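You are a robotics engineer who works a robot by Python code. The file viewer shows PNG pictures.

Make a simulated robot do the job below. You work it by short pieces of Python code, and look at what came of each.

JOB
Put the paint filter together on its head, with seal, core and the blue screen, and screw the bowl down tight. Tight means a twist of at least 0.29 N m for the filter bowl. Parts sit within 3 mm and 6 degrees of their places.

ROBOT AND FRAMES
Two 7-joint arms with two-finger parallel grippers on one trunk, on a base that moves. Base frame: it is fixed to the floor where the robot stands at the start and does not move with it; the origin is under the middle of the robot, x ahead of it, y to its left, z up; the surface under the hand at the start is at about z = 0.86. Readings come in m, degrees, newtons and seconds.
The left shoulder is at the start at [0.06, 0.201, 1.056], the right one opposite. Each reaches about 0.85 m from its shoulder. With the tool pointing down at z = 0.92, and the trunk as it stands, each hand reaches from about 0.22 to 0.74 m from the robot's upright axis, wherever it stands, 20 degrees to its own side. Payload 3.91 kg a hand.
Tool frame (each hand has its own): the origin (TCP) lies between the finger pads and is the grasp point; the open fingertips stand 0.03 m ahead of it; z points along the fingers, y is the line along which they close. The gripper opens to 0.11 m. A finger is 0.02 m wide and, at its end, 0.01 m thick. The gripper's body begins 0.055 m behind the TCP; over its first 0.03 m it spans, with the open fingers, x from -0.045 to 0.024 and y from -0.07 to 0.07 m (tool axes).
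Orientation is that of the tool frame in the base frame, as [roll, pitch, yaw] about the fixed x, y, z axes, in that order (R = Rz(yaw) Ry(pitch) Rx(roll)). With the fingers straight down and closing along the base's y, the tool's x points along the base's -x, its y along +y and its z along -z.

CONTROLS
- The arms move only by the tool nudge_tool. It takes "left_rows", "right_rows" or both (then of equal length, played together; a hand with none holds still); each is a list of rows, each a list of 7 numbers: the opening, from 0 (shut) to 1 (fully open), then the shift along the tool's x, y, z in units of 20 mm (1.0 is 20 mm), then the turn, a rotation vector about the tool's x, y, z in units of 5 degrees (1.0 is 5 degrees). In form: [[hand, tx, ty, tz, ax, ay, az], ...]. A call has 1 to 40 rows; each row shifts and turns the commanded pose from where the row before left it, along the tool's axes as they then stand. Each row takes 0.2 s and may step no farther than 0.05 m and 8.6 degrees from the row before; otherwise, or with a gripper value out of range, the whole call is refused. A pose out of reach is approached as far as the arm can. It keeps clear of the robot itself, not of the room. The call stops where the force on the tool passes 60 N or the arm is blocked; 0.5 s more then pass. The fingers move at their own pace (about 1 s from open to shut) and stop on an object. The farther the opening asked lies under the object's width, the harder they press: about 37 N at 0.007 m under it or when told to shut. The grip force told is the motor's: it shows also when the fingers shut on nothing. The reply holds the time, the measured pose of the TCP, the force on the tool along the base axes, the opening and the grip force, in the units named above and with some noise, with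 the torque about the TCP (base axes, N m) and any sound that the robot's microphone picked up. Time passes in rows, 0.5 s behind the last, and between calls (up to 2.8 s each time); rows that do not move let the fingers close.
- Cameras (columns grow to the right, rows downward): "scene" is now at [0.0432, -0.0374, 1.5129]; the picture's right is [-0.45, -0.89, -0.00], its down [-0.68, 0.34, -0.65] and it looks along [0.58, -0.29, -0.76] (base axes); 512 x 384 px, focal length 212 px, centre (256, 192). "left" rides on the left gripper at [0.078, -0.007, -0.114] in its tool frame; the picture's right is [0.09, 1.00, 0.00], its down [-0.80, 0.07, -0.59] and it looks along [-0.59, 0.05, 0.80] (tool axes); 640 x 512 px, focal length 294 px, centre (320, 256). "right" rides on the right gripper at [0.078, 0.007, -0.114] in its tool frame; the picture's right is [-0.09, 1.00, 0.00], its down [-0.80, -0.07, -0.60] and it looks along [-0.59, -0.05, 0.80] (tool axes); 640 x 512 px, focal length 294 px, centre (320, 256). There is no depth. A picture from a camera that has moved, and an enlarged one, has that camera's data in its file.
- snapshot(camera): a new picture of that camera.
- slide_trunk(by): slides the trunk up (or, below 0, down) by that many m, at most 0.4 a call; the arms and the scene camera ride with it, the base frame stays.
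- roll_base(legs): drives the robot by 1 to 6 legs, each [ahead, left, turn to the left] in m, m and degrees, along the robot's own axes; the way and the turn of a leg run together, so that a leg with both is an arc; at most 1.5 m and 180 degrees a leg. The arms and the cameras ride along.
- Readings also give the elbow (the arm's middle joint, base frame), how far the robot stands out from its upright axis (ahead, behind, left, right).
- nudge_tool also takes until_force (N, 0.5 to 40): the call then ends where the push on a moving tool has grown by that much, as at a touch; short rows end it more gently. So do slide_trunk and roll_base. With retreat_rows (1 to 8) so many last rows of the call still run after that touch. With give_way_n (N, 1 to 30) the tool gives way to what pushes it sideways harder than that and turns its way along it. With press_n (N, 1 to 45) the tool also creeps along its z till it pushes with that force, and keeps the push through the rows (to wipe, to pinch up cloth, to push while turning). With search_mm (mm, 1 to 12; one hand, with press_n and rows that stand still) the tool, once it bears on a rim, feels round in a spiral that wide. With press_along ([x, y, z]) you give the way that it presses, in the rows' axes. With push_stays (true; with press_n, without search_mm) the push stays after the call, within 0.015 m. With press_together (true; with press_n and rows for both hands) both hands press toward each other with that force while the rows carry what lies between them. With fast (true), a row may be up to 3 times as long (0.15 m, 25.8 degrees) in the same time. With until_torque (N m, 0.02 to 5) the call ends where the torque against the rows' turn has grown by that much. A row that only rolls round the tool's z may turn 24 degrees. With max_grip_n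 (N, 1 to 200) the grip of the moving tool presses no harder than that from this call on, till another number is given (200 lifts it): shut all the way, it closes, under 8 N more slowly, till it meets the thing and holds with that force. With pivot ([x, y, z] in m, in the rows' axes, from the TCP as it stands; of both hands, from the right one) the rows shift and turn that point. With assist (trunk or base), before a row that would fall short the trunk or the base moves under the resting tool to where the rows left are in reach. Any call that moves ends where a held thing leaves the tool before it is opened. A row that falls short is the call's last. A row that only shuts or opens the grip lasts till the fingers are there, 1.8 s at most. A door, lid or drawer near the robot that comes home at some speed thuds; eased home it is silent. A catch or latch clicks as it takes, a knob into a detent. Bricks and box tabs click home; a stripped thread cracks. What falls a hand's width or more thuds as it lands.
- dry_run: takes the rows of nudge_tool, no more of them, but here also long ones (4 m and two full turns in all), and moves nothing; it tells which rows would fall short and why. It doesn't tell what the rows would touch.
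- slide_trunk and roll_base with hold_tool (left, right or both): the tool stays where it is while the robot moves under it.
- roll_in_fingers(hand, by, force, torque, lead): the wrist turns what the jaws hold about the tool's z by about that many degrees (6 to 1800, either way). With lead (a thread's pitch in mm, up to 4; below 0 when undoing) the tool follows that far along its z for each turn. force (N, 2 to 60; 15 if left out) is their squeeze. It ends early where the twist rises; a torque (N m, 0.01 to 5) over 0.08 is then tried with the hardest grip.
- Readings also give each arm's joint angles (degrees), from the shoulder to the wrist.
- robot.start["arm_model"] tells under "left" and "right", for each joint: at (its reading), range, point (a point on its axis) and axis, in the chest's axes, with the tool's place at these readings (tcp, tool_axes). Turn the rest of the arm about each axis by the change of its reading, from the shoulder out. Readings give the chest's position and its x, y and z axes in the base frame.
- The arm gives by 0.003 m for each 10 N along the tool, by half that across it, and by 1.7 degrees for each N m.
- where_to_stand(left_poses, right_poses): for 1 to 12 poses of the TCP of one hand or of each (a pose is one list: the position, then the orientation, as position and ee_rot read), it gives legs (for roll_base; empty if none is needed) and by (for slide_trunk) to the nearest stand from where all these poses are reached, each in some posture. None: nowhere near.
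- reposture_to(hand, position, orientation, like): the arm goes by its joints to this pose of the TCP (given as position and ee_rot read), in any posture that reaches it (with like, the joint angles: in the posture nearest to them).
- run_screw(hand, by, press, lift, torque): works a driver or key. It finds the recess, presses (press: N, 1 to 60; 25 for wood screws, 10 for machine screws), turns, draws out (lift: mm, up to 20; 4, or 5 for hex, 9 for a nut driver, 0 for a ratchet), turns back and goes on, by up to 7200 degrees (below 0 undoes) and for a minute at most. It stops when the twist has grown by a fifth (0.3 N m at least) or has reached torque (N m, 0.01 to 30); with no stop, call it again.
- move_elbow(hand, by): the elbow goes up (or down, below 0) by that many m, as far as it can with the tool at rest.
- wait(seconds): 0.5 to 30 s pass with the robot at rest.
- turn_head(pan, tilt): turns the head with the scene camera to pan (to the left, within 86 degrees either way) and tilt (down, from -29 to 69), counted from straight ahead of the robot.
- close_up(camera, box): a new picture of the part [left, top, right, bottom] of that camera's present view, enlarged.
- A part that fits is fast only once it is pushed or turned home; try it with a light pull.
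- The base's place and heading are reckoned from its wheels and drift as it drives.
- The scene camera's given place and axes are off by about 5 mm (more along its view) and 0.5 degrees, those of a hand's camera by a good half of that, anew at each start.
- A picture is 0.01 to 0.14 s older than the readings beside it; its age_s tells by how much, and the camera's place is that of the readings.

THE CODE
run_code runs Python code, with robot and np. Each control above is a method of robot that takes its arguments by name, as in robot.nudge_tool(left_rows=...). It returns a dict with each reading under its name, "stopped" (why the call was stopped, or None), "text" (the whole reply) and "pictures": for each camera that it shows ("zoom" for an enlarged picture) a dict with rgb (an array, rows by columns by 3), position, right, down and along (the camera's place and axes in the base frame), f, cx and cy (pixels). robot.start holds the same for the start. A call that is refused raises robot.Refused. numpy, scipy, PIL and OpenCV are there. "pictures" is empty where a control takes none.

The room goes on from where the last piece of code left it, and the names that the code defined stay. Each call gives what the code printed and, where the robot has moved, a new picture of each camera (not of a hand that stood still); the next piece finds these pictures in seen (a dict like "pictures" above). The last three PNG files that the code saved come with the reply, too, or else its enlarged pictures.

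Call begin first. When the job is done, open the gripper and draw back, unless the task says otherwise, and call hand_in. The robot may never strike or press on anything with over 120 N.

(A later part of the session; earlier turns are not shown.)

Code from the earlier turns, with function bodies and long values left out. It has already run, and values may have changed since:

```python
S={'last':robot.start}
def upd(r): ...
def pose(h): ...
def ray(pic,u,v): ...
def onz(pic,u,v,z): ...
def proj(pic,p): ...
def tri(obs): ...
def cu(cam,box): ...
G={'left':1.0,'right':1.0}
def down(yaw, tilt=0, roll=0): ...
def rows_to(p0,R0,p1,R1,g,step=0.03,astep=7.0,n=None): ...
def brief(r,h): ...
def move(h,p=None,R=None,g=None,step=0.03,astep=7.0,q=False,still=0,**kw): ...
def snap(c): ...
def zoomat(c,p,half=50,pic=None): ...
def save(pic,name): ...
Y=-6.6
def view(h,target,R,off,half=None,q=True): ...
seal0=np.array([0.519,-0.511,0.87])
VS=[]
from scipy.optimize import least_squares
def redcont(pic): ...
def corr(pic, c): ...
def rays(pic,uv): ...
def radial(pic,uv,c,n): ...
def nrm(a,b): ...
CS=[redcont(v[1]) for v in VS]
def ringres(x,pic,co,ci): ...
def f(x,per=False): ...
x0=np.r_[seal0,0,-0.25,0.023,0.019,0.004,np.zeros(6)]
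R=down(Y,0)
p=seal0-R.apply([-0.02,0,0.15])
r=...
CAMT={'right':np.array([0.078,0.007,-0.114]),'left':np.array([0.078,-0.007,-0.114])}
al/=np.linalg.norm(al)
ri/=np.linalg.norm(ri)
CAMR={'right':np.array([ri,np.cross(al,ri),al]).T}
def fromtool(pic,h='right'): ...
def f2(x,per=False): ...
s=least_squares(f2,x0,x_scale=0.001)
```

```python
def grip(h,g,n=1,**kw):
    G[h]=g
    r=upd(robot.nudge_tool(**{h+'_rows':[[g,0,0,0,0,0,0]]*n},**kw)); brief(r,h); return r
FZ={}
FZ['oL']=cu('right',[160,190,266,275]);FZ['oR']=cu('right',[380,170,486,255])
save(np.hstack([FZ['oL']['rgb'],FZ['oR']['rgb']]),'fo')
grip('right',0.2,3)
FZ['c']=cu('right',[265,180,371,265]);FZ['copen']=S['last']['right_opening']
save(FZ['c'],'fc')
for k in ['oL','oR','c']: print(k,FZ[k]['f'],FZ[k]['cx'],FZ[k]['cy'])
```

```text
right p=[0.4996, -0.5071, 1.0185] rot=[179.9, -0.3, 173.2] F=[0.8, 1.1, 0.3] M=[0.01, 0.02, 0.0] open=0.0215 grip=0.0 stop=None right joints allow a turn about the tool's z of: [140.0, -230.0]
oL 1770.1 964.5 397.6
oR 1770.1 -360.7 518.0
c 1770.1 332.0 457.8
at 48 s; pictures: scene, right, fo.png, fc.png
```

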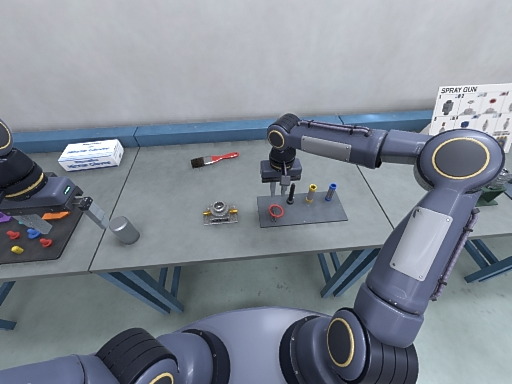

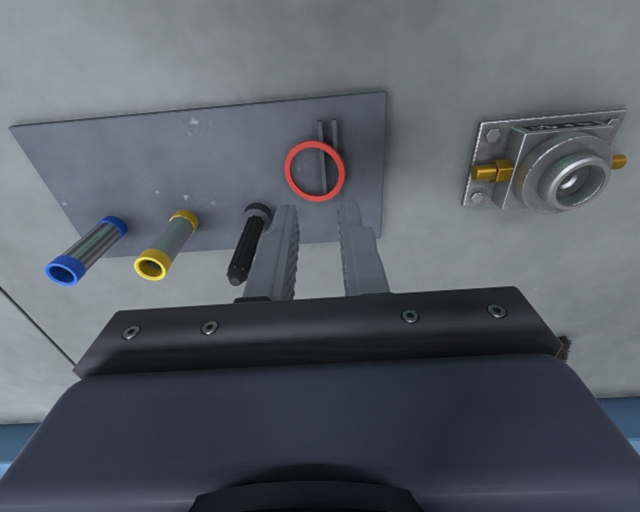

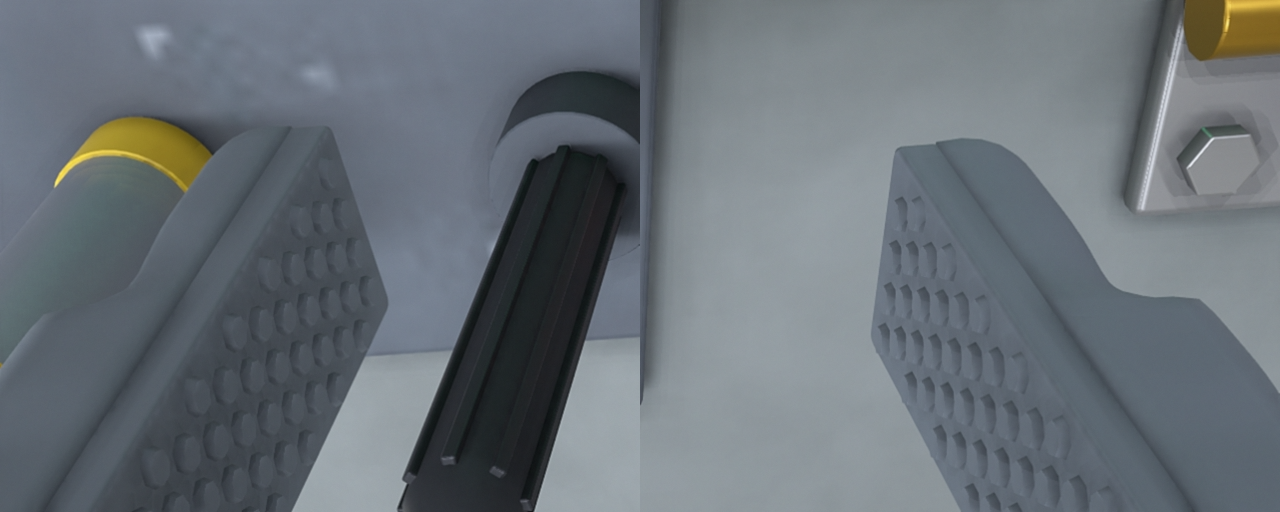

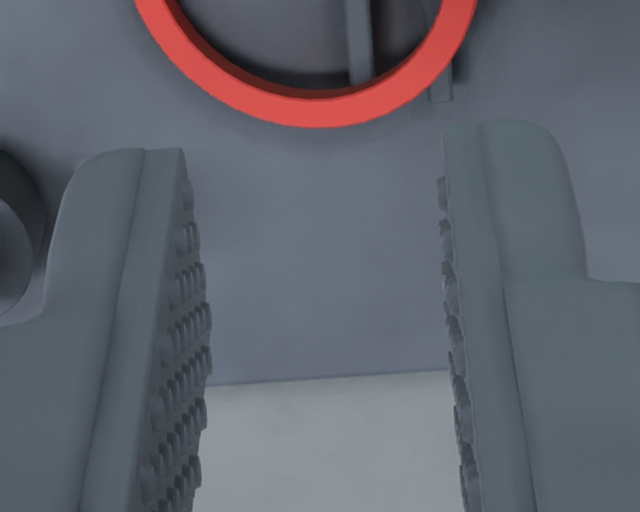

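```python
def toolcam(pic,h,c=np.zeros(6)):
    q=dict(pic);q['position']=CAMT[h].copy();q['right'],q['down'],q['along']=CAMR[h].T;return corr(q,c)
obs=[('oL',330,127,1,-1,0.1099),('oL',389,305,-1,-1,0.1099),('oR',256,147,1,1,0.1099),('oR',231,333,-1,1,0.1099),('c',182,148,1,-1,0.0215),('c',443,127,1,1,0.0215)]
def g(x):
    out=[]
    for k,u,v,sx,sy,op in obs:
        pt=[sx*x[6],sy*(op/2+x[7]),0.03]
        out+=list(proj(toolcam(FZ[k],'right',x[:6]),pt)-[u,v])
    return np.r_[np.array(out)/1.5,x[3:6]/0.005]
s=least_squares(g,np.r_[np.zeros(6),0.01,0.0005],x_scale=0.001)
print(s.x[:3]*1000,np.degrees(s.x[3:6]),s.x[6:]*1000,g(s.x))
print(CAMR['right']@s.x[:3]*1000)
```

```text
[ 0.3623 -1.7249 -0.7333] [0.0091 0.1661 0.0596] [9.5503 0.9073] [-0.0098  0.598   0.0939 -0.9304 -0.2509 -0.82    0.3613  0.8857 -0.072
  0.2612 -0.092   0.0007  0.0317  0.5798  0.2081]
[1.7838 0.5229 0.435 ]
at 48 s; pictures: none, as the robot has not moved
```

```python
def joint(x,usetool,per=False):
    c=x[8:14]; out=[]
    for i,(v,cs) in enumerate(zip(VS,CS)):
        pic=corr(fromtool(v[1]) if usetool else v[1],c)
        pic['position']=pic['position']+x[16+3*i:19+3*i]
        out.append(ringres(x,pic,*cs))
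    if per:return out
    return np.r_[np.concatenate(out)/0.1/4,g(np.r_[c,x[14:16]]),x[16:]/0.0008]
for ut in (False,True):
    s=least_squares(joint,np.r_[x0,0.01,0.0009,np.zeros(24)],x_scale=0.001,args=(ut,))
    print(ut,s.cost,s.x[:8],s.x[8:11]*1000,np.degrees(s.x[11:14]),[round(float(np.std(o)),2) for o in joint(s.x,ut,True)])
    print(s.x[16:].reshape(-1,3)*1000)
    if not ut: XJ=s.x.copy()
```

```text
False 101.37821960497999 [ 0.5128 -0.5145  0.8794 -0.0324 -0.2474  0.0272  0.0223  0.0034] [ 0.3715 -2.0455 -0.6192] [-0.0986  0.1651  0.0583] [0.08, 0.08, 0.07, 0.07, 0.09, 0.11, 0.3, 0.1]
[[ 0.6882  0.3566  1.4328]
 [-0.0078  0.0884  0.5095]
 [ 0.2713  0.1256  0.5585]
 [-0.1658 -0.0385 -0.5386]
 [-0.791   0.3909 -1.1089]
 [-0.0734 -0.3948 -1.1941]
 [ 0.2723 -0.3088  0.2897]
 [-0.1938 -0.2194  0.0512]]
True 100.48561711378815 [ 0.5131 -0.5132  0.8777 -0.0323 -0.2465  0.0273  0.0223  0.0034] [ 0.7142 -1.8878 -0.6696] [-0.0436  0.0536  0.0254] [0.08, 0.08, 0.07, 0.07, 0.09, 0.11, 0.3, 0.09]
[[ 0.0946 -0.8665  0.2601]
 [ 0.5002  0.6641 -0.0547]
 [-0.5113 -0.2042  0.1441]
 [ 0.4702  0.0439  0.2588]
 [-0.7525 -0.1272 -0.3531]
 [ 0.1837 -0.1719  0.8764]
 [ 0.24   -0.6046 -0.0897]
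 [-0.2249  1.2666 -1.0419]]
at 48 s; pictures: none, as the robot has not moved
```

```python
CC={'right':XJ[8:14].copy(),'left':np.zeros(6)}
G['right']=1.0
move('right',[0.50,-0.40,1.05],down(Y),q=True)
head0=np.array([0.552,-0.308,0.915])
VH=[]
for yaw,tilt,off in [(Y,0,[0.0,0,0.09]),(Y,25,[-0.01,0,0.11]),(Y+60,0,[0.0,0,0.09]),(Y+110,0,[0.0,0,0.09]),(Y+30,-15,[0.02,0,0.09]),(Y-60,0,[0.0,0,0.09])]:
    pic,z=view('right',head0,down(yaw,tilt),off,75)
    VH.append((pic,z)); print(yaw,tilt,pose('right')[0],S['last']['right_ee_rot'],S['last']['right_joint angles'])
save(np.hstack([VH[0][1]['rgb'],VH[1][1]['rgb']]),'h0')
save(np.hstack([VH[2][1]['rgb'],VH[3][1]['rgb']]),'h1')
save(np.hstack([VH[4][1]['rgb'],VH[5][1]['rgb']]),'h2')
```

```text
-6.6 0 [ 0.5515 -0.3069  1.0078] [-179.7, 0.0, 173.5] [-16.7, 61.5, 42.5, 63.2, -50.5, 85.8, 59.3]
-6.6 25 [ 0.4972 -0.3022  1.0087] [179.9, 25.3, 173.5] [-21.0, 47.4, 37.9, 94.6, -68.8, 66.0, 86.5]
53.4 0 [ 0.5516 -0.3072  1.0036] [179.9, -0.1, -126.7] [-14.1, 64.0, 48.8, 63.3, -55.7, 88.0, 1.3]
103.4 0 [ 0.5528 -0.3087  1.006 ] [179.6, 0.0, -76.6] [-11.8, 66.6, 55.5, 63.1, -61.3, 91.4, -47.0]
23.4 -15 [ 0.592  -0.2893  0.997 ] [-179.9, -14.8, -156.7] [-29.5, 82.1, 40.6, 17.8, -52.8, 112.0, 11.5]
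-66.6 0 [ 0.5516 -0.31    1.0044] [179.9, 0.0, 113.6] [-18.5, 59.5, 36.5, 64.0, -45.7, 82.7, 117.2]
at 63 s; pictures: scene, right, h0.png, h1.png, h2.png
```

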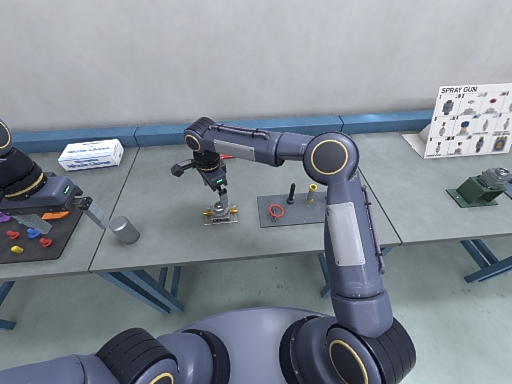

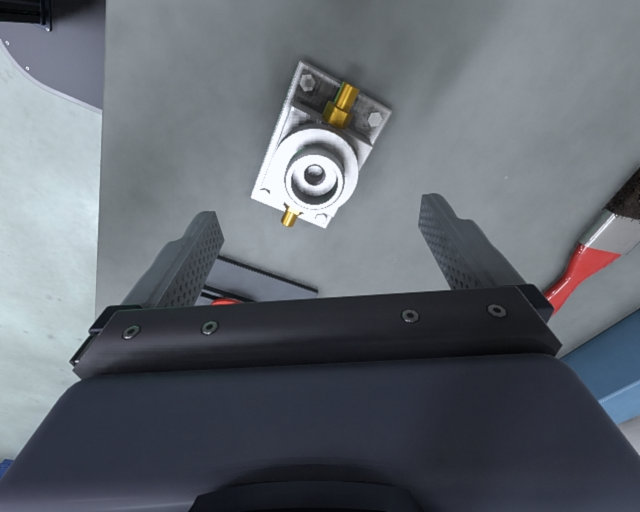

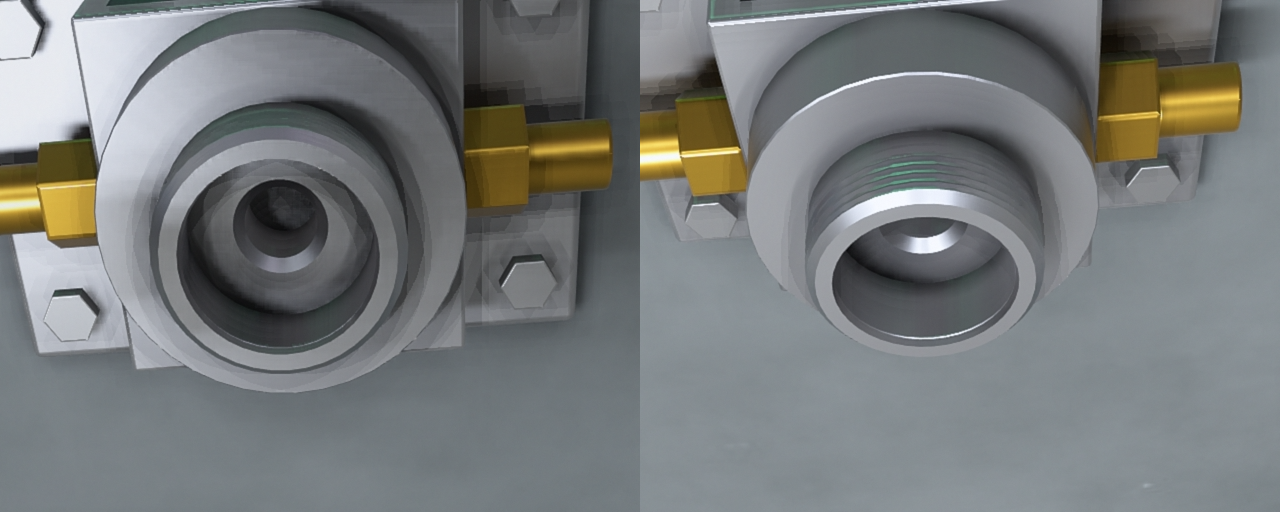

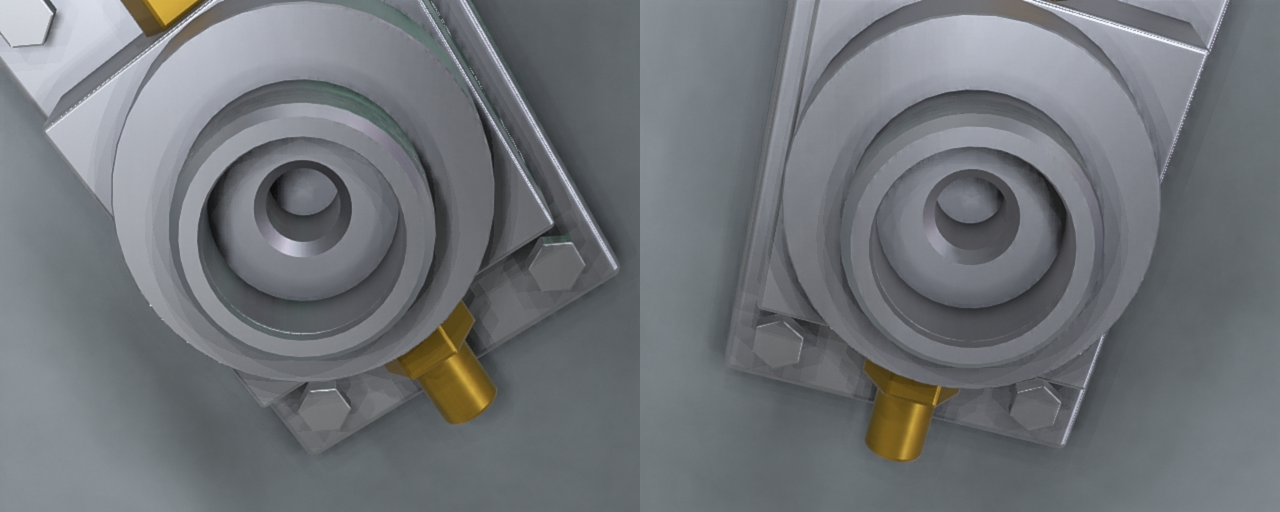

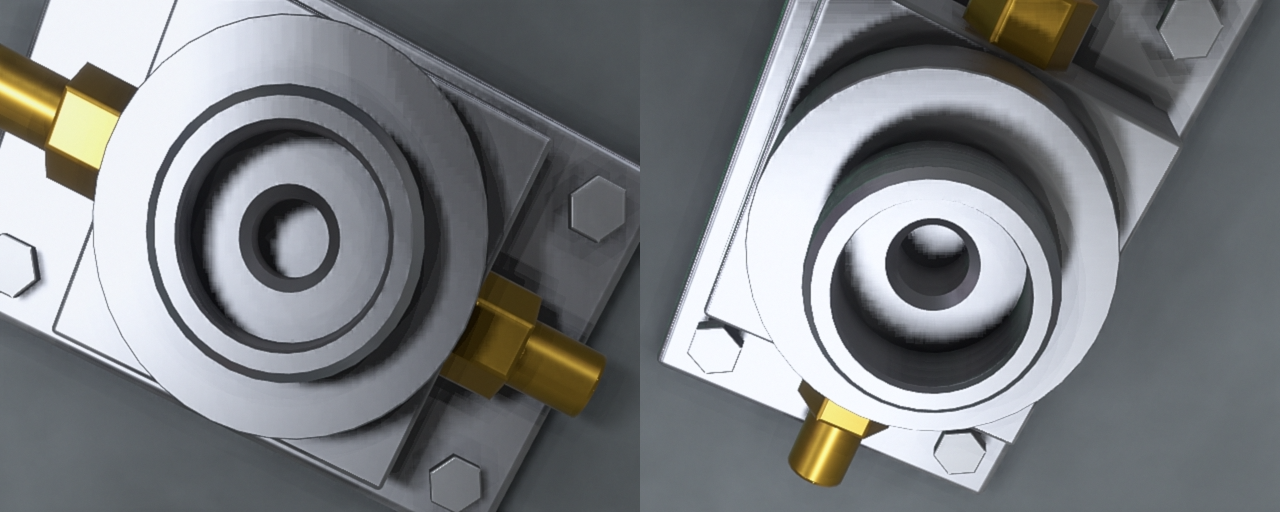

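```python
HP={0:{'in':[(177,255),(379,250),(277,159),(280,353)],'fl':[(96,205),(466,205),(280,29),(280,392)],'ho':[(233,227),(328,225),(280,179),(280,272)]},
1:{'in':[(193,284),(379,276),(285,217),(288,345)],'fl':[(108,205),(458,195),(280,72)],'ho':[(284,253),(327,222)]},
2:{'in':[(197,235),(408,240),(303,136),(303,340)],'fl':[(113,195),(495,195),(305,15)],'ho':[(254,208),(352,208),(303,160),(303,256)]},
3:{'in':[(229,248),(436,248),(333,146),(332,347)],'fl':[(143,205),(521,205),(330,14),(332,388)],'ho':[(283,217),(380,217),(332,169),(331,265)]},
4:{'in':[(174,232),(394,238),(283,118),(285,352)],'fl':[(93,222),(488,230),(290,14),(290,438)],'ho':[(238,237),(340,238),(289,184),(289,292)]},
5:{'in':[(190,297),(394,297),(292,198),(292,393)],'fl':[(107,250),(479,250),(293,67),(292,430)],'ho':[(245,264),(341,264),(293,218),(293,310)]}}
ez=np.array([0,0,1.0])
def hres(x,usetool):
    out=[]
    for i in HP:
        pic=corr(fromtool(VH[i][1]) if usetool else VH[i][1],CC['right']); pic['position']=pic['position']+x[8+3*i:11+3*i]
        for j,k in enumerate(['in','fl','ho']):
            out+=list((radial(pic,np.array(HP[i][k],float),np.array([x[0],x[1],x[2+2*j]]),ez)-x[3+2*j])/0.00015)
    return np.r_[out,x[8:]/0.0008]
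for ut in (True,False):
    s=least_squares(hres,np.r_[0.552,-0.308,0.93,0.016,0.91,0.03,0.91,0.008,np.zeros(18)],x_scale=0.001,args=(ut,))
    print(ut,s.cost,s.x[:8]);print(s.x[8:].reshape(-1,3)*1000)
XH=s.x.copy()
def hpic(i):
    pic=corr(VH[i][1],CC['right']); pic['position']=pic['position']+XH[8+3*i:11+3*i];return pic
def rad(i,uv,z): return radial(hpic(i),np.array(uv,float),np.array([XH[0],XH[1],z]),ez)*1000
print('neck face outer',rad(0,[(158,255),(398,250),(275,140),(280,370)],XH[2]))
print('neck base',rad(0,[(278,102)],XH[4]),rad(1,[(282,129)],XH[4]),rad(2,[(303,79)],XH[4]),rad(3,[(333,90)],XH[4]))
print('neck outer at top-2mm',rad(4,[(146,232),(283,84),(285,382)],XH[2]-0.002))
print('recess floor edge',rad(2,[(303,300)],XH[6]),rad(3,[(333,307)],XH[6]))
for dz in (0.001,0.002,0.003): print('hole',dz,rad(4,[(255,237),(335,238),(294,198),(294,278)],XH[6]-dz))
for dz in (0.008,0.010,0.012,0.014,0.016): print('hole bottom',dz,rad(2,[(303,215)],XH[6]-dz),rad(3,[(330,223)],XH[6]-dz))
```

```text
True 69.84357831066883 [ 0.5496 -0.3124  0.9199  0.0169  0.9041  0.0326  0.9041  0.0084]
[[-0.5867 -0.0981  0.0143]
 [ 0.5358 -0.1499 -0.242 ]
 [ 0.2246 -0.3847  1.2008]
 [ 0.0149  1.1226 -0.6784]
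 [ 0.011  -0.9584  0.1058]
 [-0.1996  0.4685 -0.4004]]
False 67.507739539123 [ 0.5494 -0.3131  0.9204  0.0169  0.9046  0.0326  0.9046  0.0084]
[[ 1.2067  0.3757  0.6493]
 [-0.5694 -0.4539 -0.0563]
 [-0.0981  0.0501  0.4537]
 [-0.1421  0.5426 -0.6238]
 [-0.0773  0.0685 -0.655 ]
 [-0.3198 -0.583   0.2321]]
neck face outer [20.0547 19.9411 19.8001 20.0526]
neck base [21.2608] [21.3255] [21.7432] [21.1911]
neck outer at top-2mm [21.6291 21.5363 21.562 ]
recess floor edge [16.3095] [16.4052]
hole 0.001 [5.7811 7.5461 6.2324 6.2505]
hole 0.002 [5.8583 7.5281 6.2471 6.2799]
hole 0.003 [5.9354 7.5101 6.2623 6.3098]
hole bottom 0.008 [3.5577] [3.7995]
hole bottom 0.01 [4.2671] [4.5185]
hole bottom 0.012 [4.9767] [5.238]
hole bottom 0.014 [5.6862] [5.9579]
hole bottom 0.016 [6.3957] [6.678]
at 63 s; pictures: none, as the robot has not moved
```

```python
HEAD=np.array([0.5495,-0.3127]); ZN=0.9202; ZF=0.9044
move('right',[0.52,-0.45,1.06],down(Y),q=True)
core0=np.array([0.556,-0.585,0.92]); blue0=np.array([0.54,-0.73,0.91])
VC=[];VB=[]
for yaw,tilt,off in [(Y+70,10,[-0.03,0,0.13]),(Y,25,[-0.02,0,0.13]),(Y-60,10,[-0.03,0,0.13])]:
    pic,z=view('right',core0,down(yaw,tilt),off,80); VC.append((pic,z))
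for yaw,tilt,off in [(Y-60,10,[-0.03,0,0.14]),(Y,25,[-0.02,0,0.13]),(Y+70,0,[-0.01,0,0.13])]:
    pic,z=view('right',blue0,down(yaw,tilt),off,70); VB.append((pic,z))
save(np.hstack([v[1]['rgb'] for v in VC]),'c0')
save(np.hstack([v[1]['rgb'] for v in VB]),'b0')
```

```text
at 80 s; pictures: scene, right, c0.png, b0.png
```

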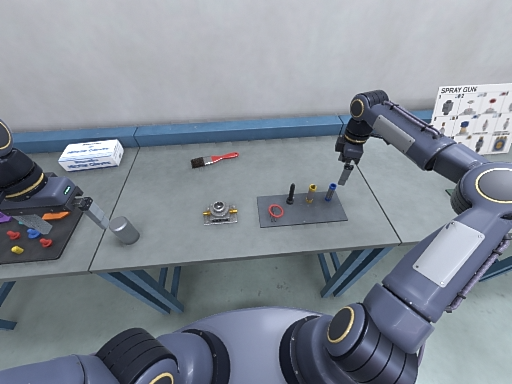

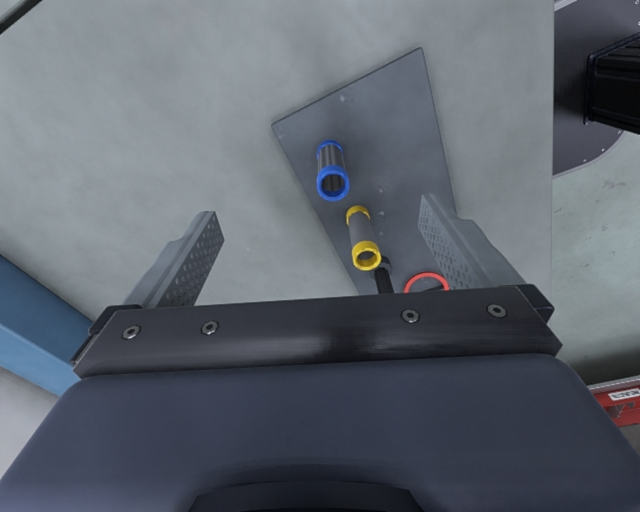

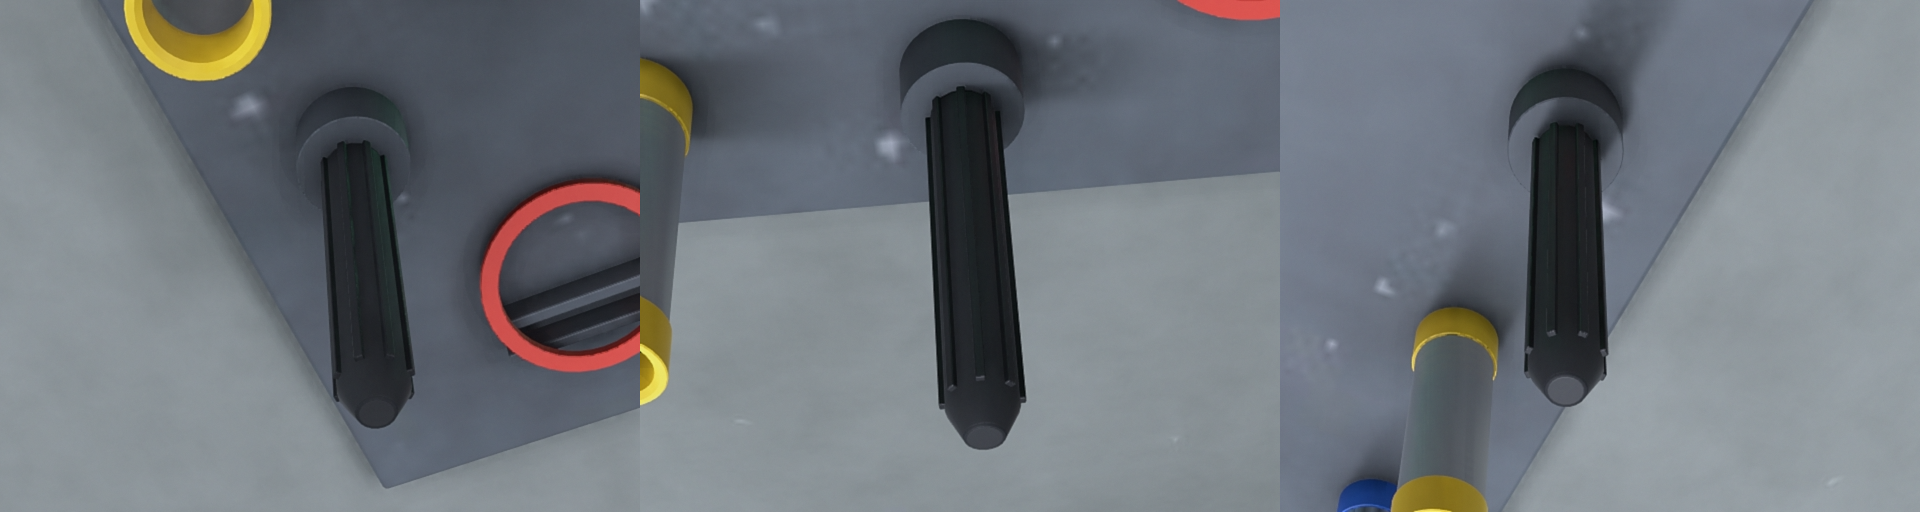

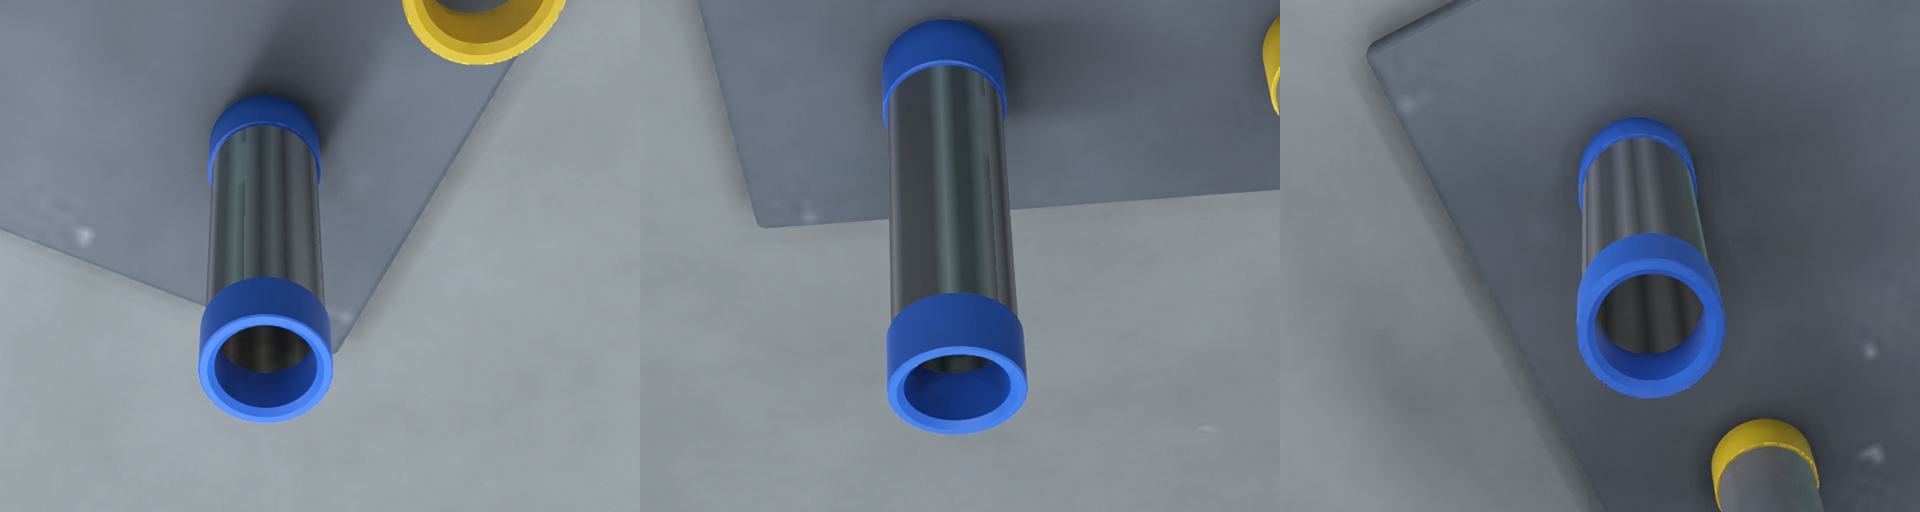

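```python
C=[corr(v[1],CC['right']) for v in VC];B=[corr(v[1],CC['right']) for v in VB]
ct,e=tri([(C[0],376,412),(C[1],344,436),(C[2],285,390)]);print('core tip',ct,e)
bt,e=tri([(B[0],266,368),(B[1],317,389),(B[2],371,328)]);print('blue top',bt,e)
def circfit(obs,x0,fix=None):
    def r(x):
        c=np.array([x[0],x[1],x[2]]) if fix is None else np.array([fix[0],fix[1],x[2]])
        return np.concatenate([radial(p,np.array(uv,float),c,ez)-x[3] for p,uv in obs])*1000
    s=least_squares(r,x0,x_scale=0.001);return s.x,np.std(s.fun)
print('collar top',circfit([(C[0],[(296,168),(410,168),(353,116)]),(C[1],[(261,112),(385,108),(322,63)]),(C[2],[(228,148),(343,148),(285,97)])],[0.556,-0.585,0.885,0.012]))
print('blue top outer',circfit([(B[0],[(199,368),(333,368),(266,314),(266,422)]),(B[1],[(248,389),(388,389),(317,346),(317,434)]),(B[2],[(297,328),(445,328),(371,258),(371,398)])],[*bt,0.012]))
print('blue top inner',circfit([(B[0],[(215,366),(317,366),(266,325),(266,408)]),(B[1],[(264,387),(371,387),(317,354),(317,420)]),(B[2],[(315,326),(427,326),(371,273),(371,380)])],[*bt,0.012]))
for z in (0.866,0.868,0.870,0.872):
    print(z,'blue foot',[radial(p,np.array([uv],float),np.array([bt[0],bt[1],z]),ez)*1000 for p,uv in zip(B,[(265,95),(304,19),(358,117)])],'collar foot',[radial(p,np.array([uv],float),np.array([ct[0],ct[1],z]),ez)*1000 for p,uv in zip(C,[(351,87),(321,19),(286,68)])])
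print('speck',tri([(C[0],246,106),(C[1],250,147),(C[2],330,213)]))
print('core width', np.linalg.norm(onz(C[1],299,405,ct[2]-0.01)-onz(C[1],386,400,ct[2]-0.01)))
```

```text
core tip [ 0.547  -0.5803  0.9713] [0.000649629444570198, 0.0005828257512760455, 0.0001435769659152699]
blue top [ 0.5295 -0.7289  0.9483] [0.0005216759197380163, 0.0007540593962821265, 0.0007464452066387961]
collar top (array([ 0.5473, -0.58  ,  0.8841,  0.0139]), np.float64(0.5335346643226739))
blue top outer (array([ 0.5295, -0.7289,  0.9486,  0.0119]), np.float64(0.6389434453943255))
blue top inner (array([ 0.5295, -0.7289,  0.9478,  0.0091]), np.float64(0.6499426345445829))
0.866 blue foot [array([9.2481]), array([9.4296]), array([9.7878])] collar foot [array([12.5983]), array([10.464]), array([12.3258])]
0.868 blue foot [array([10.2469]), array([10.9815]), array([10.3287])] collar foot [array([13.6307]), array([11.9207]), array([13.2851])]
0.87 blue foot [array([11.2458]), array([12.5352]), array([10.8704])] collar foot [array([14.6651]), array([13.3818]), array([14.2447])]
0.872 blue foot [array([12.2448]), array([14.09]), array([11.4129])] collar foot [array([15.7009]), array([14.846]), array([15.2046])]
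speck (array([ 0.5656, -0.601 ,  0.8687]), [0.001592588852604253, 0.0005210393315758865, 0.0012429291652119403])
core width 0.01703986112805457
at 80 s; pictures: none, as the robot has not moved
```

```python
save(np.hstack([VS[2][1]['rgb'],VS[5][1]['rgb']]),'r0')
save(np.hstack([VS[1][1]['rgb'],VS[7][1]['rgb']]),'r1')
```

```text
at 80 s; pictures: r0.png, r1.png
```

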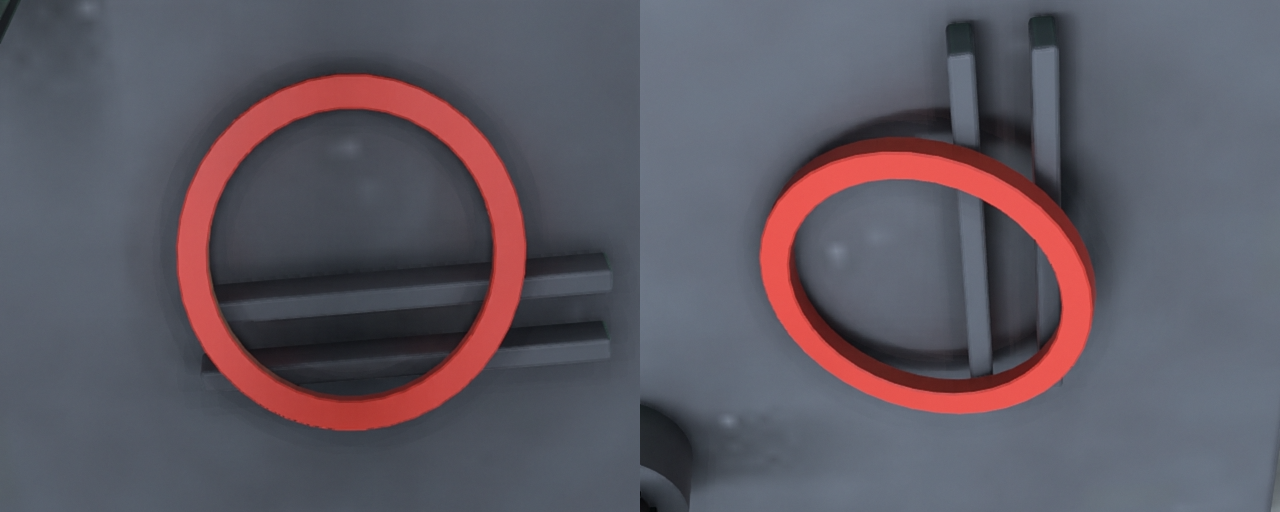

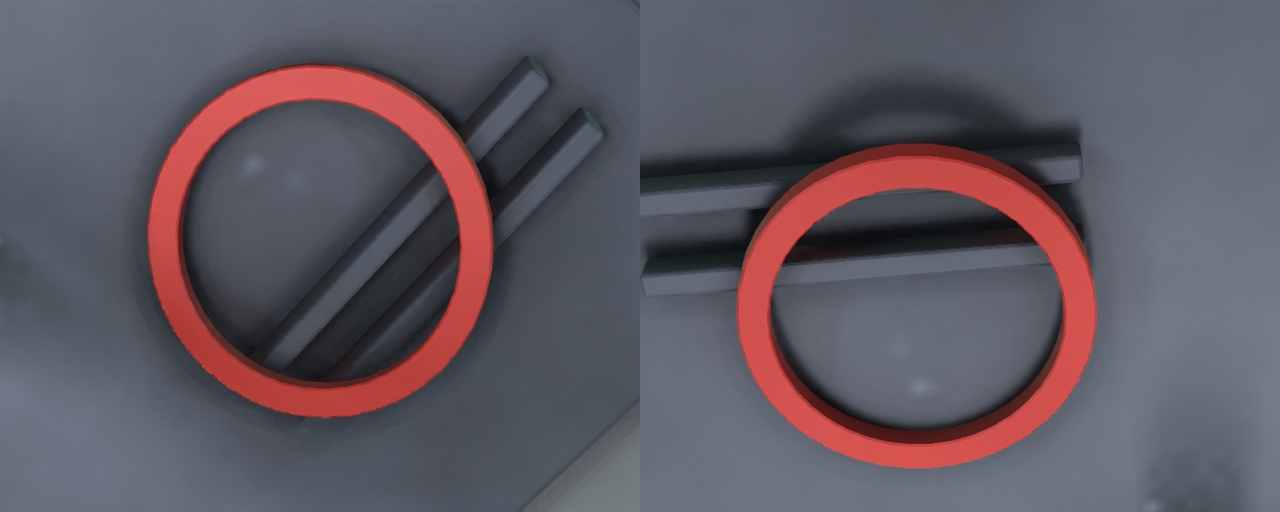

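```python
def spic(i):
    pic=corr(VS[i][1],CC['right']); pic['position']=pic['position']+XJ[16+3*i:19+3*i];return pic
a,e=tri([(spic(2),611,270),(spic(5),309,54),(spic(1),534,70),(spic(7),5,296)]);print(a,e)
b,e=tri([(spic(2),612,289),(spic(5),334,54),(spic(1),549,84),(spic(7),3,277)]);print(b,e)
c1=onz(spic(2),230,303,a[2]); c2=onz(spic(7),400,265,a[2]);print(c1,c2)
d=(c1-a);d/=np.linalg.norm(d);print(np.degrees(np.arctan2(d[1],d[0])))
u=np.array([d[1],-d[0],0]);print('rail offset',(a-XJ[:3])@u,'along',(a-XJ[:3])@d,'height',a[2]-XJ[2])
print('far rail end',(onz(spic(2),203,373,a[2])-XJ[:3])@d)
```

```text
[ 0.4729 -0.5032  0.8779] [7.388481661066711e-05, 9.062032390194339e-05, 0.00020459761907983863, 8.59366442130926e-05]
[ 0.4733 -0.5001  0.8782] [0.00021140999530661468, 0.0002662807459254931, 0.00019225402601416244, 0.0004078704586591105]
[ 0.5332 -0.5106  0.8779] [ 0.5325 -0.5108  0.8779]
-6.963551130283432
rail offset -0.006424426175694727 along -0.0410038519963444 height -0.0015023118563748383
far rail end 0.02563724446571679
at 80 s; pictures: none, as the robot has not moved
```

```python
RING=XJ[5:8].copy()
def goto(h,p,R,tol=0.0004,it=3,**kw):
    r=move(h,p,R,q=True,still=1,**kw)
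    for i in range(it):
        pp,RR=pose(h)
        if r['stopped'] or (np.linalg.norm(pp-p)<tol and np.degrees((RR.inv()*R).magnitude())<0.35):break
        r=move(h,p,R,q=True,still=1,**kw)
    brief(r,h);return r
def seal_in_tool(guess,h='right',half=80,n0=(0.25,0)):
    tp=toolcam(snap(h),h,CC[h]); u,v=proj(tp,guess)
    z=cu(h,[u-half,v-half*0.8,u+half,v+half*0.8]); zt=toolcam(z,h,CC[h])
    co,ci=redcont(z)
    s=least_squares(lambda x:ringres(np.r_[x,RING],zt,co,ci),np.r_[guess,n0],x_scale=0.001,loss='soft_l1',f_scale=0.1)
    print('seal in tool',s.x[:3]*1000,'n',s.x[3:],'res',np.median(np.abs(s.fun)))
    return s.x[:3],nrm(*s.x[3:]),z
SEAL=np.array([0.5129,-0.514,0.8785])
Rs=down(-7.0+90)
move('right',[0.52,-0.56,1.08],down(Y+80),q=True)
G['right']=0.62
goto('right',SEAL-Rs.apply([-0.005,0,0.0257+0.025]),Rs)
c,n,z=seal_in_tool([-0.005,0,0.0507],n0=(-0.25,0))
pp,RR=pose('right');print(pp+RR.apply(c),RR.apply(n))
```

```text
right p=[0.5129, -0.5198, 0.9298] rot=[179.9, 0.0, -97.3] F=[0.4, 1.2, 0.6] M=[0.02, 0.0, 0.0] open=0.0678 grip=0.0 stop=None right joints allow a turn about the tool's z of: [300.0, -140.0]
seal in tool [-6.2899  0.129  51.3281] n [-0.2406  0.0005] res 0.04874978927481288
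[ 0.5135 -0.5135  0.8785] [ 0.0276  0.2323 -0.9723]
at 85 s; pictures: scene, right, 132_zoom.png
```

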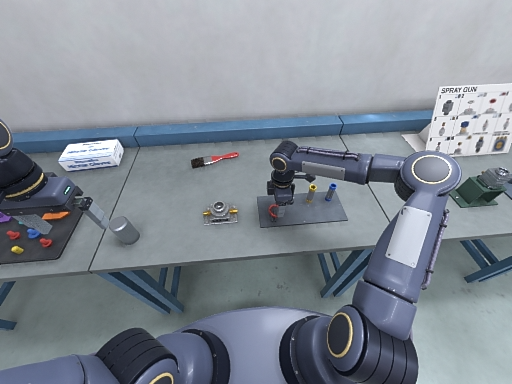

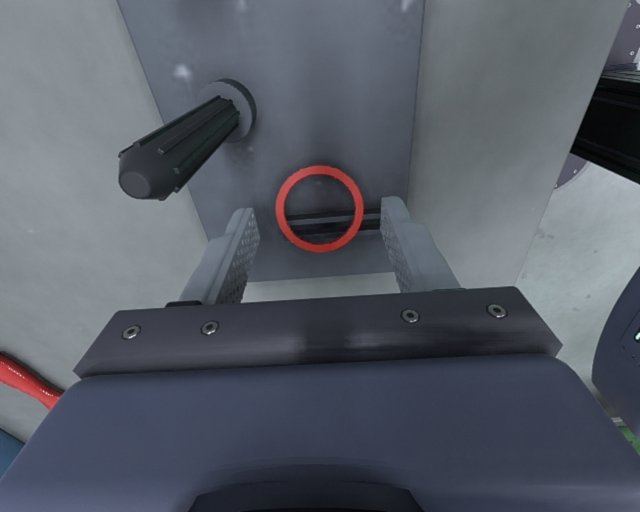

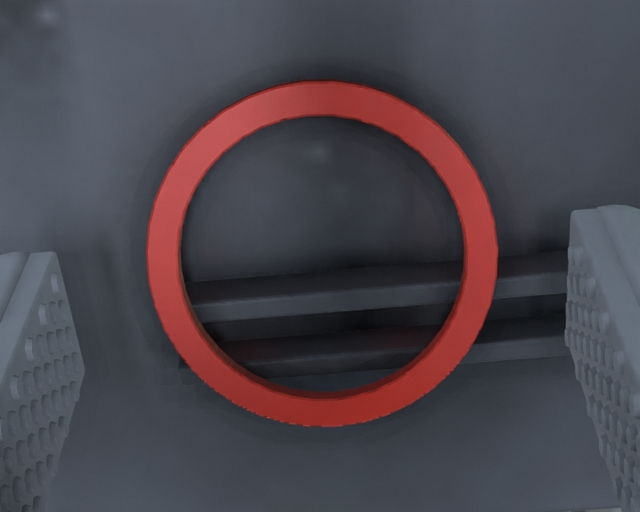

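```python
def rel(h,t=(0,0,0),a=(0,0,0),n=1,still=1,q=False,**kw):
    rows=[[G[h]]+[float(x)/0.02/n for x in t]+[float(x)/5/n for x in a]]*n+[[G[h],0,0,0,0,0,0]]*still
    r=upd(robot.nudge_tool(**{h+'_rows':rows},**kw))
    if not q or r['stopped']:brief(r,h)
    return r
rel('right',[-0.0013,0.0001,0.018],n=4,until_force=4)
c,n,z=seal_in_tool([-0.005,0,0.033],n0=(-0.25,0))
```

```text
right p=[0.5132, -0.5192, 0.9091] rot=[179.9, 0.0, -97.2] F=[-0.9, 0.4, -0.2] M=[0.01, -0.04, -0.02] open=0.0678 grip=0.0 stop=None right joints allow a turn about the tool's z of: [300.0, -140.0]
seal in tool [-5.0606  0.5962 32.3019] n [-0.2462  0.0036] res 0.046410187944736364
at 86 s; pictures: scene, right, 136_zoom.png
```

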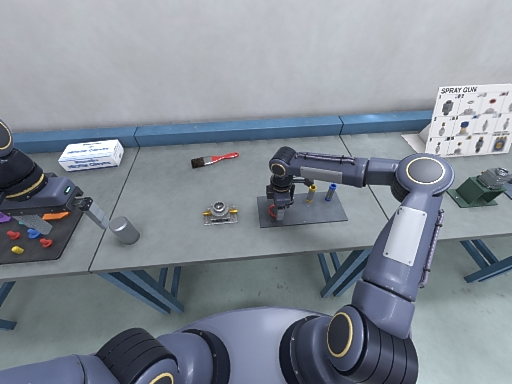

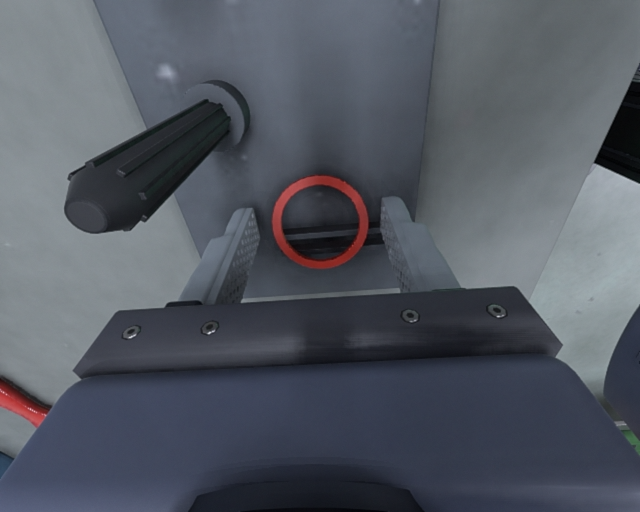

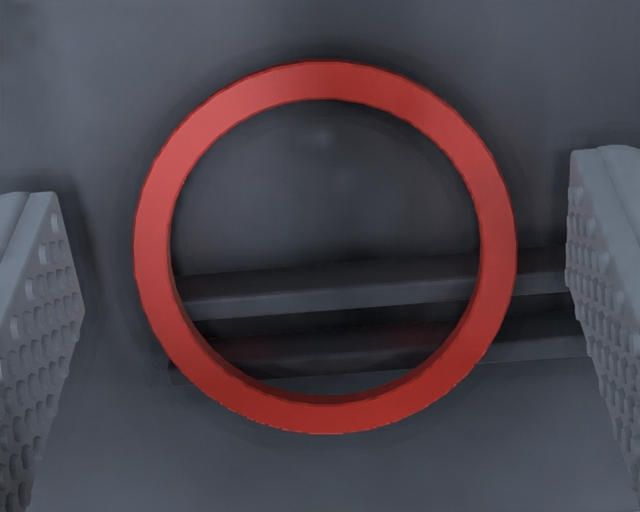

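```python
rel('right',[0.0,0.0005,0.007],n=4,until_force=3)
c,n,z=seal_in_tool([-0.005,0,0.026],n0=(-0.25,0))
```

```text
right p=[0.5129, -0.5187, 0.9029] rot=[179.9, 0.0, -97.2] F=[0.1, -0.4, -0.4] M=[-0.03, 0.02, 0.0] open=0.0678 grip=0.1 stop=None right joints allow a turn about the tool's z of: [300.0, -140.0]
seal in tool [-5.129  -0.0529 26.1113] n [-0.2481  0.0032] res 0.051695945878470206
at 87 s; pictures: scene, right, 140_zoom.png
```

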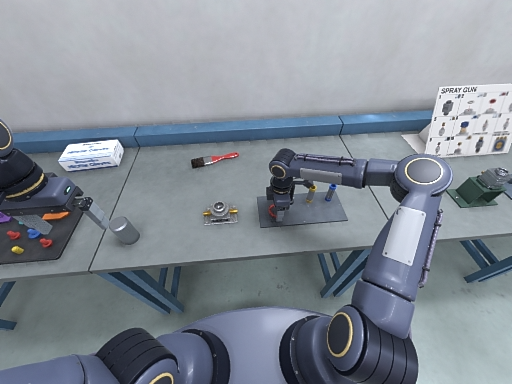

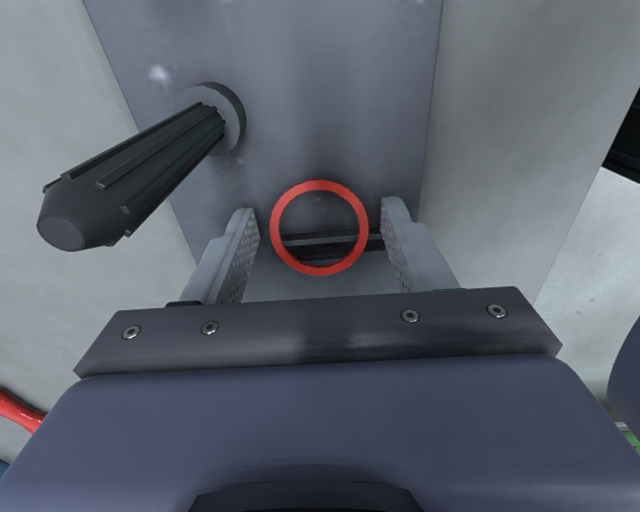

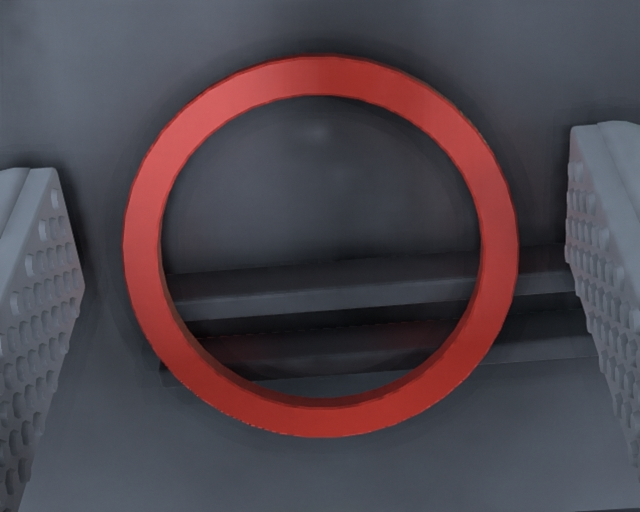

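```python
rel('right',[0.0,0.0,0.0008],n=1,until_force=3)
grip('right',0.0,4,max_grip_n=12)
c,n,z=seal_in_tool([-0.005,0,0.026],n0=(-0.25,0))
```

```text
right p=[0.5129, -0.5194, 0.9028] rot=[179.9, 0.0, -97.2] F=[0.1, 1.1, 0.4] M=[-0.01, -0.03, 0.01] open=0.0678 grip=0.0 stop=None right joints allow a turn about the tool's z of: [300.0, -140.0]
right p=[0.5123, -0.5203, 0.902] rot=[-180.0, -0.1, -97.4] F=[0.6, -0.5, 2.4] M=[0.04, -0.01, 0.0] open=0.0545 grip=10.3 stop=None right joints allow a turn about the tool's z of: [300.0, -140.0]
seal in tool [-5.0807 -0.0023 25.3565] n [-0.2492  0.0098] res 0.0642171449340926
at 90 s; pictures: scene, right, 145_zoom.png
```

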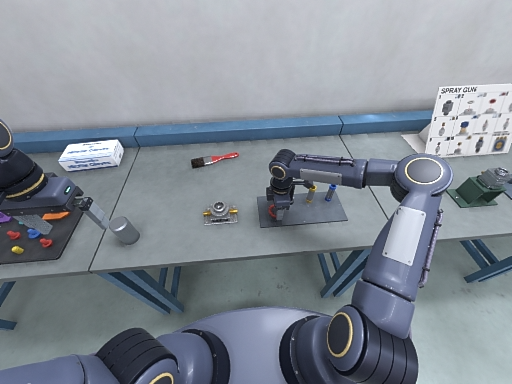

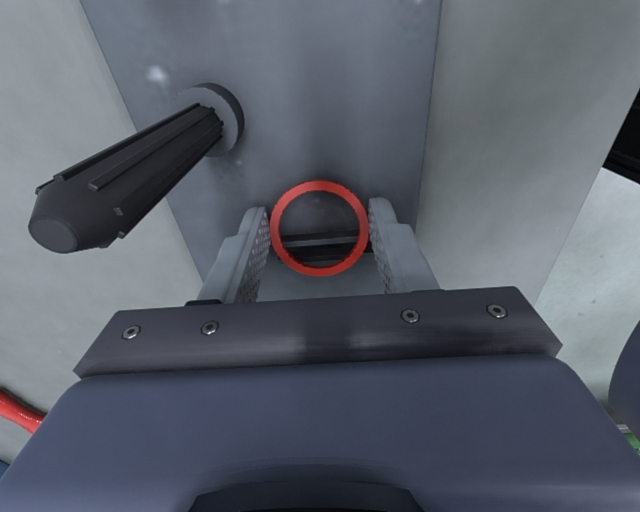

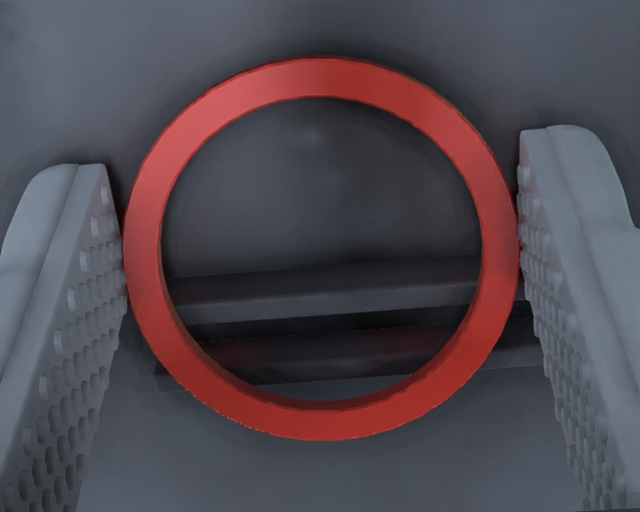

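```python
rel('right',[0,0,-0.01],n=3,still=0,q=True)
rel('right',[0,0,-0.07],n=5)
c,n,z=seal_in_tool([-0.005,0,0.026],n0=(-0.25,0))
```

```text
right p=[0.5132, -0.5179, 0.9825] rot=[-180.0, -0.1, -97.3] F=[-0.4, 0.5, -0.5] M=[-0.01, 0.01, 0.01] open=0.0545 grip=11.0 stop=None right joints allow a turn about the tool's z of: [300.0, -140.0]
seal in tool [-5.2191 -0.0101 25.6962] n [-0.2585  0.0047] res 0.07556140450045053
at 92 s; pictures: scene, right, 150_zoom.png
```

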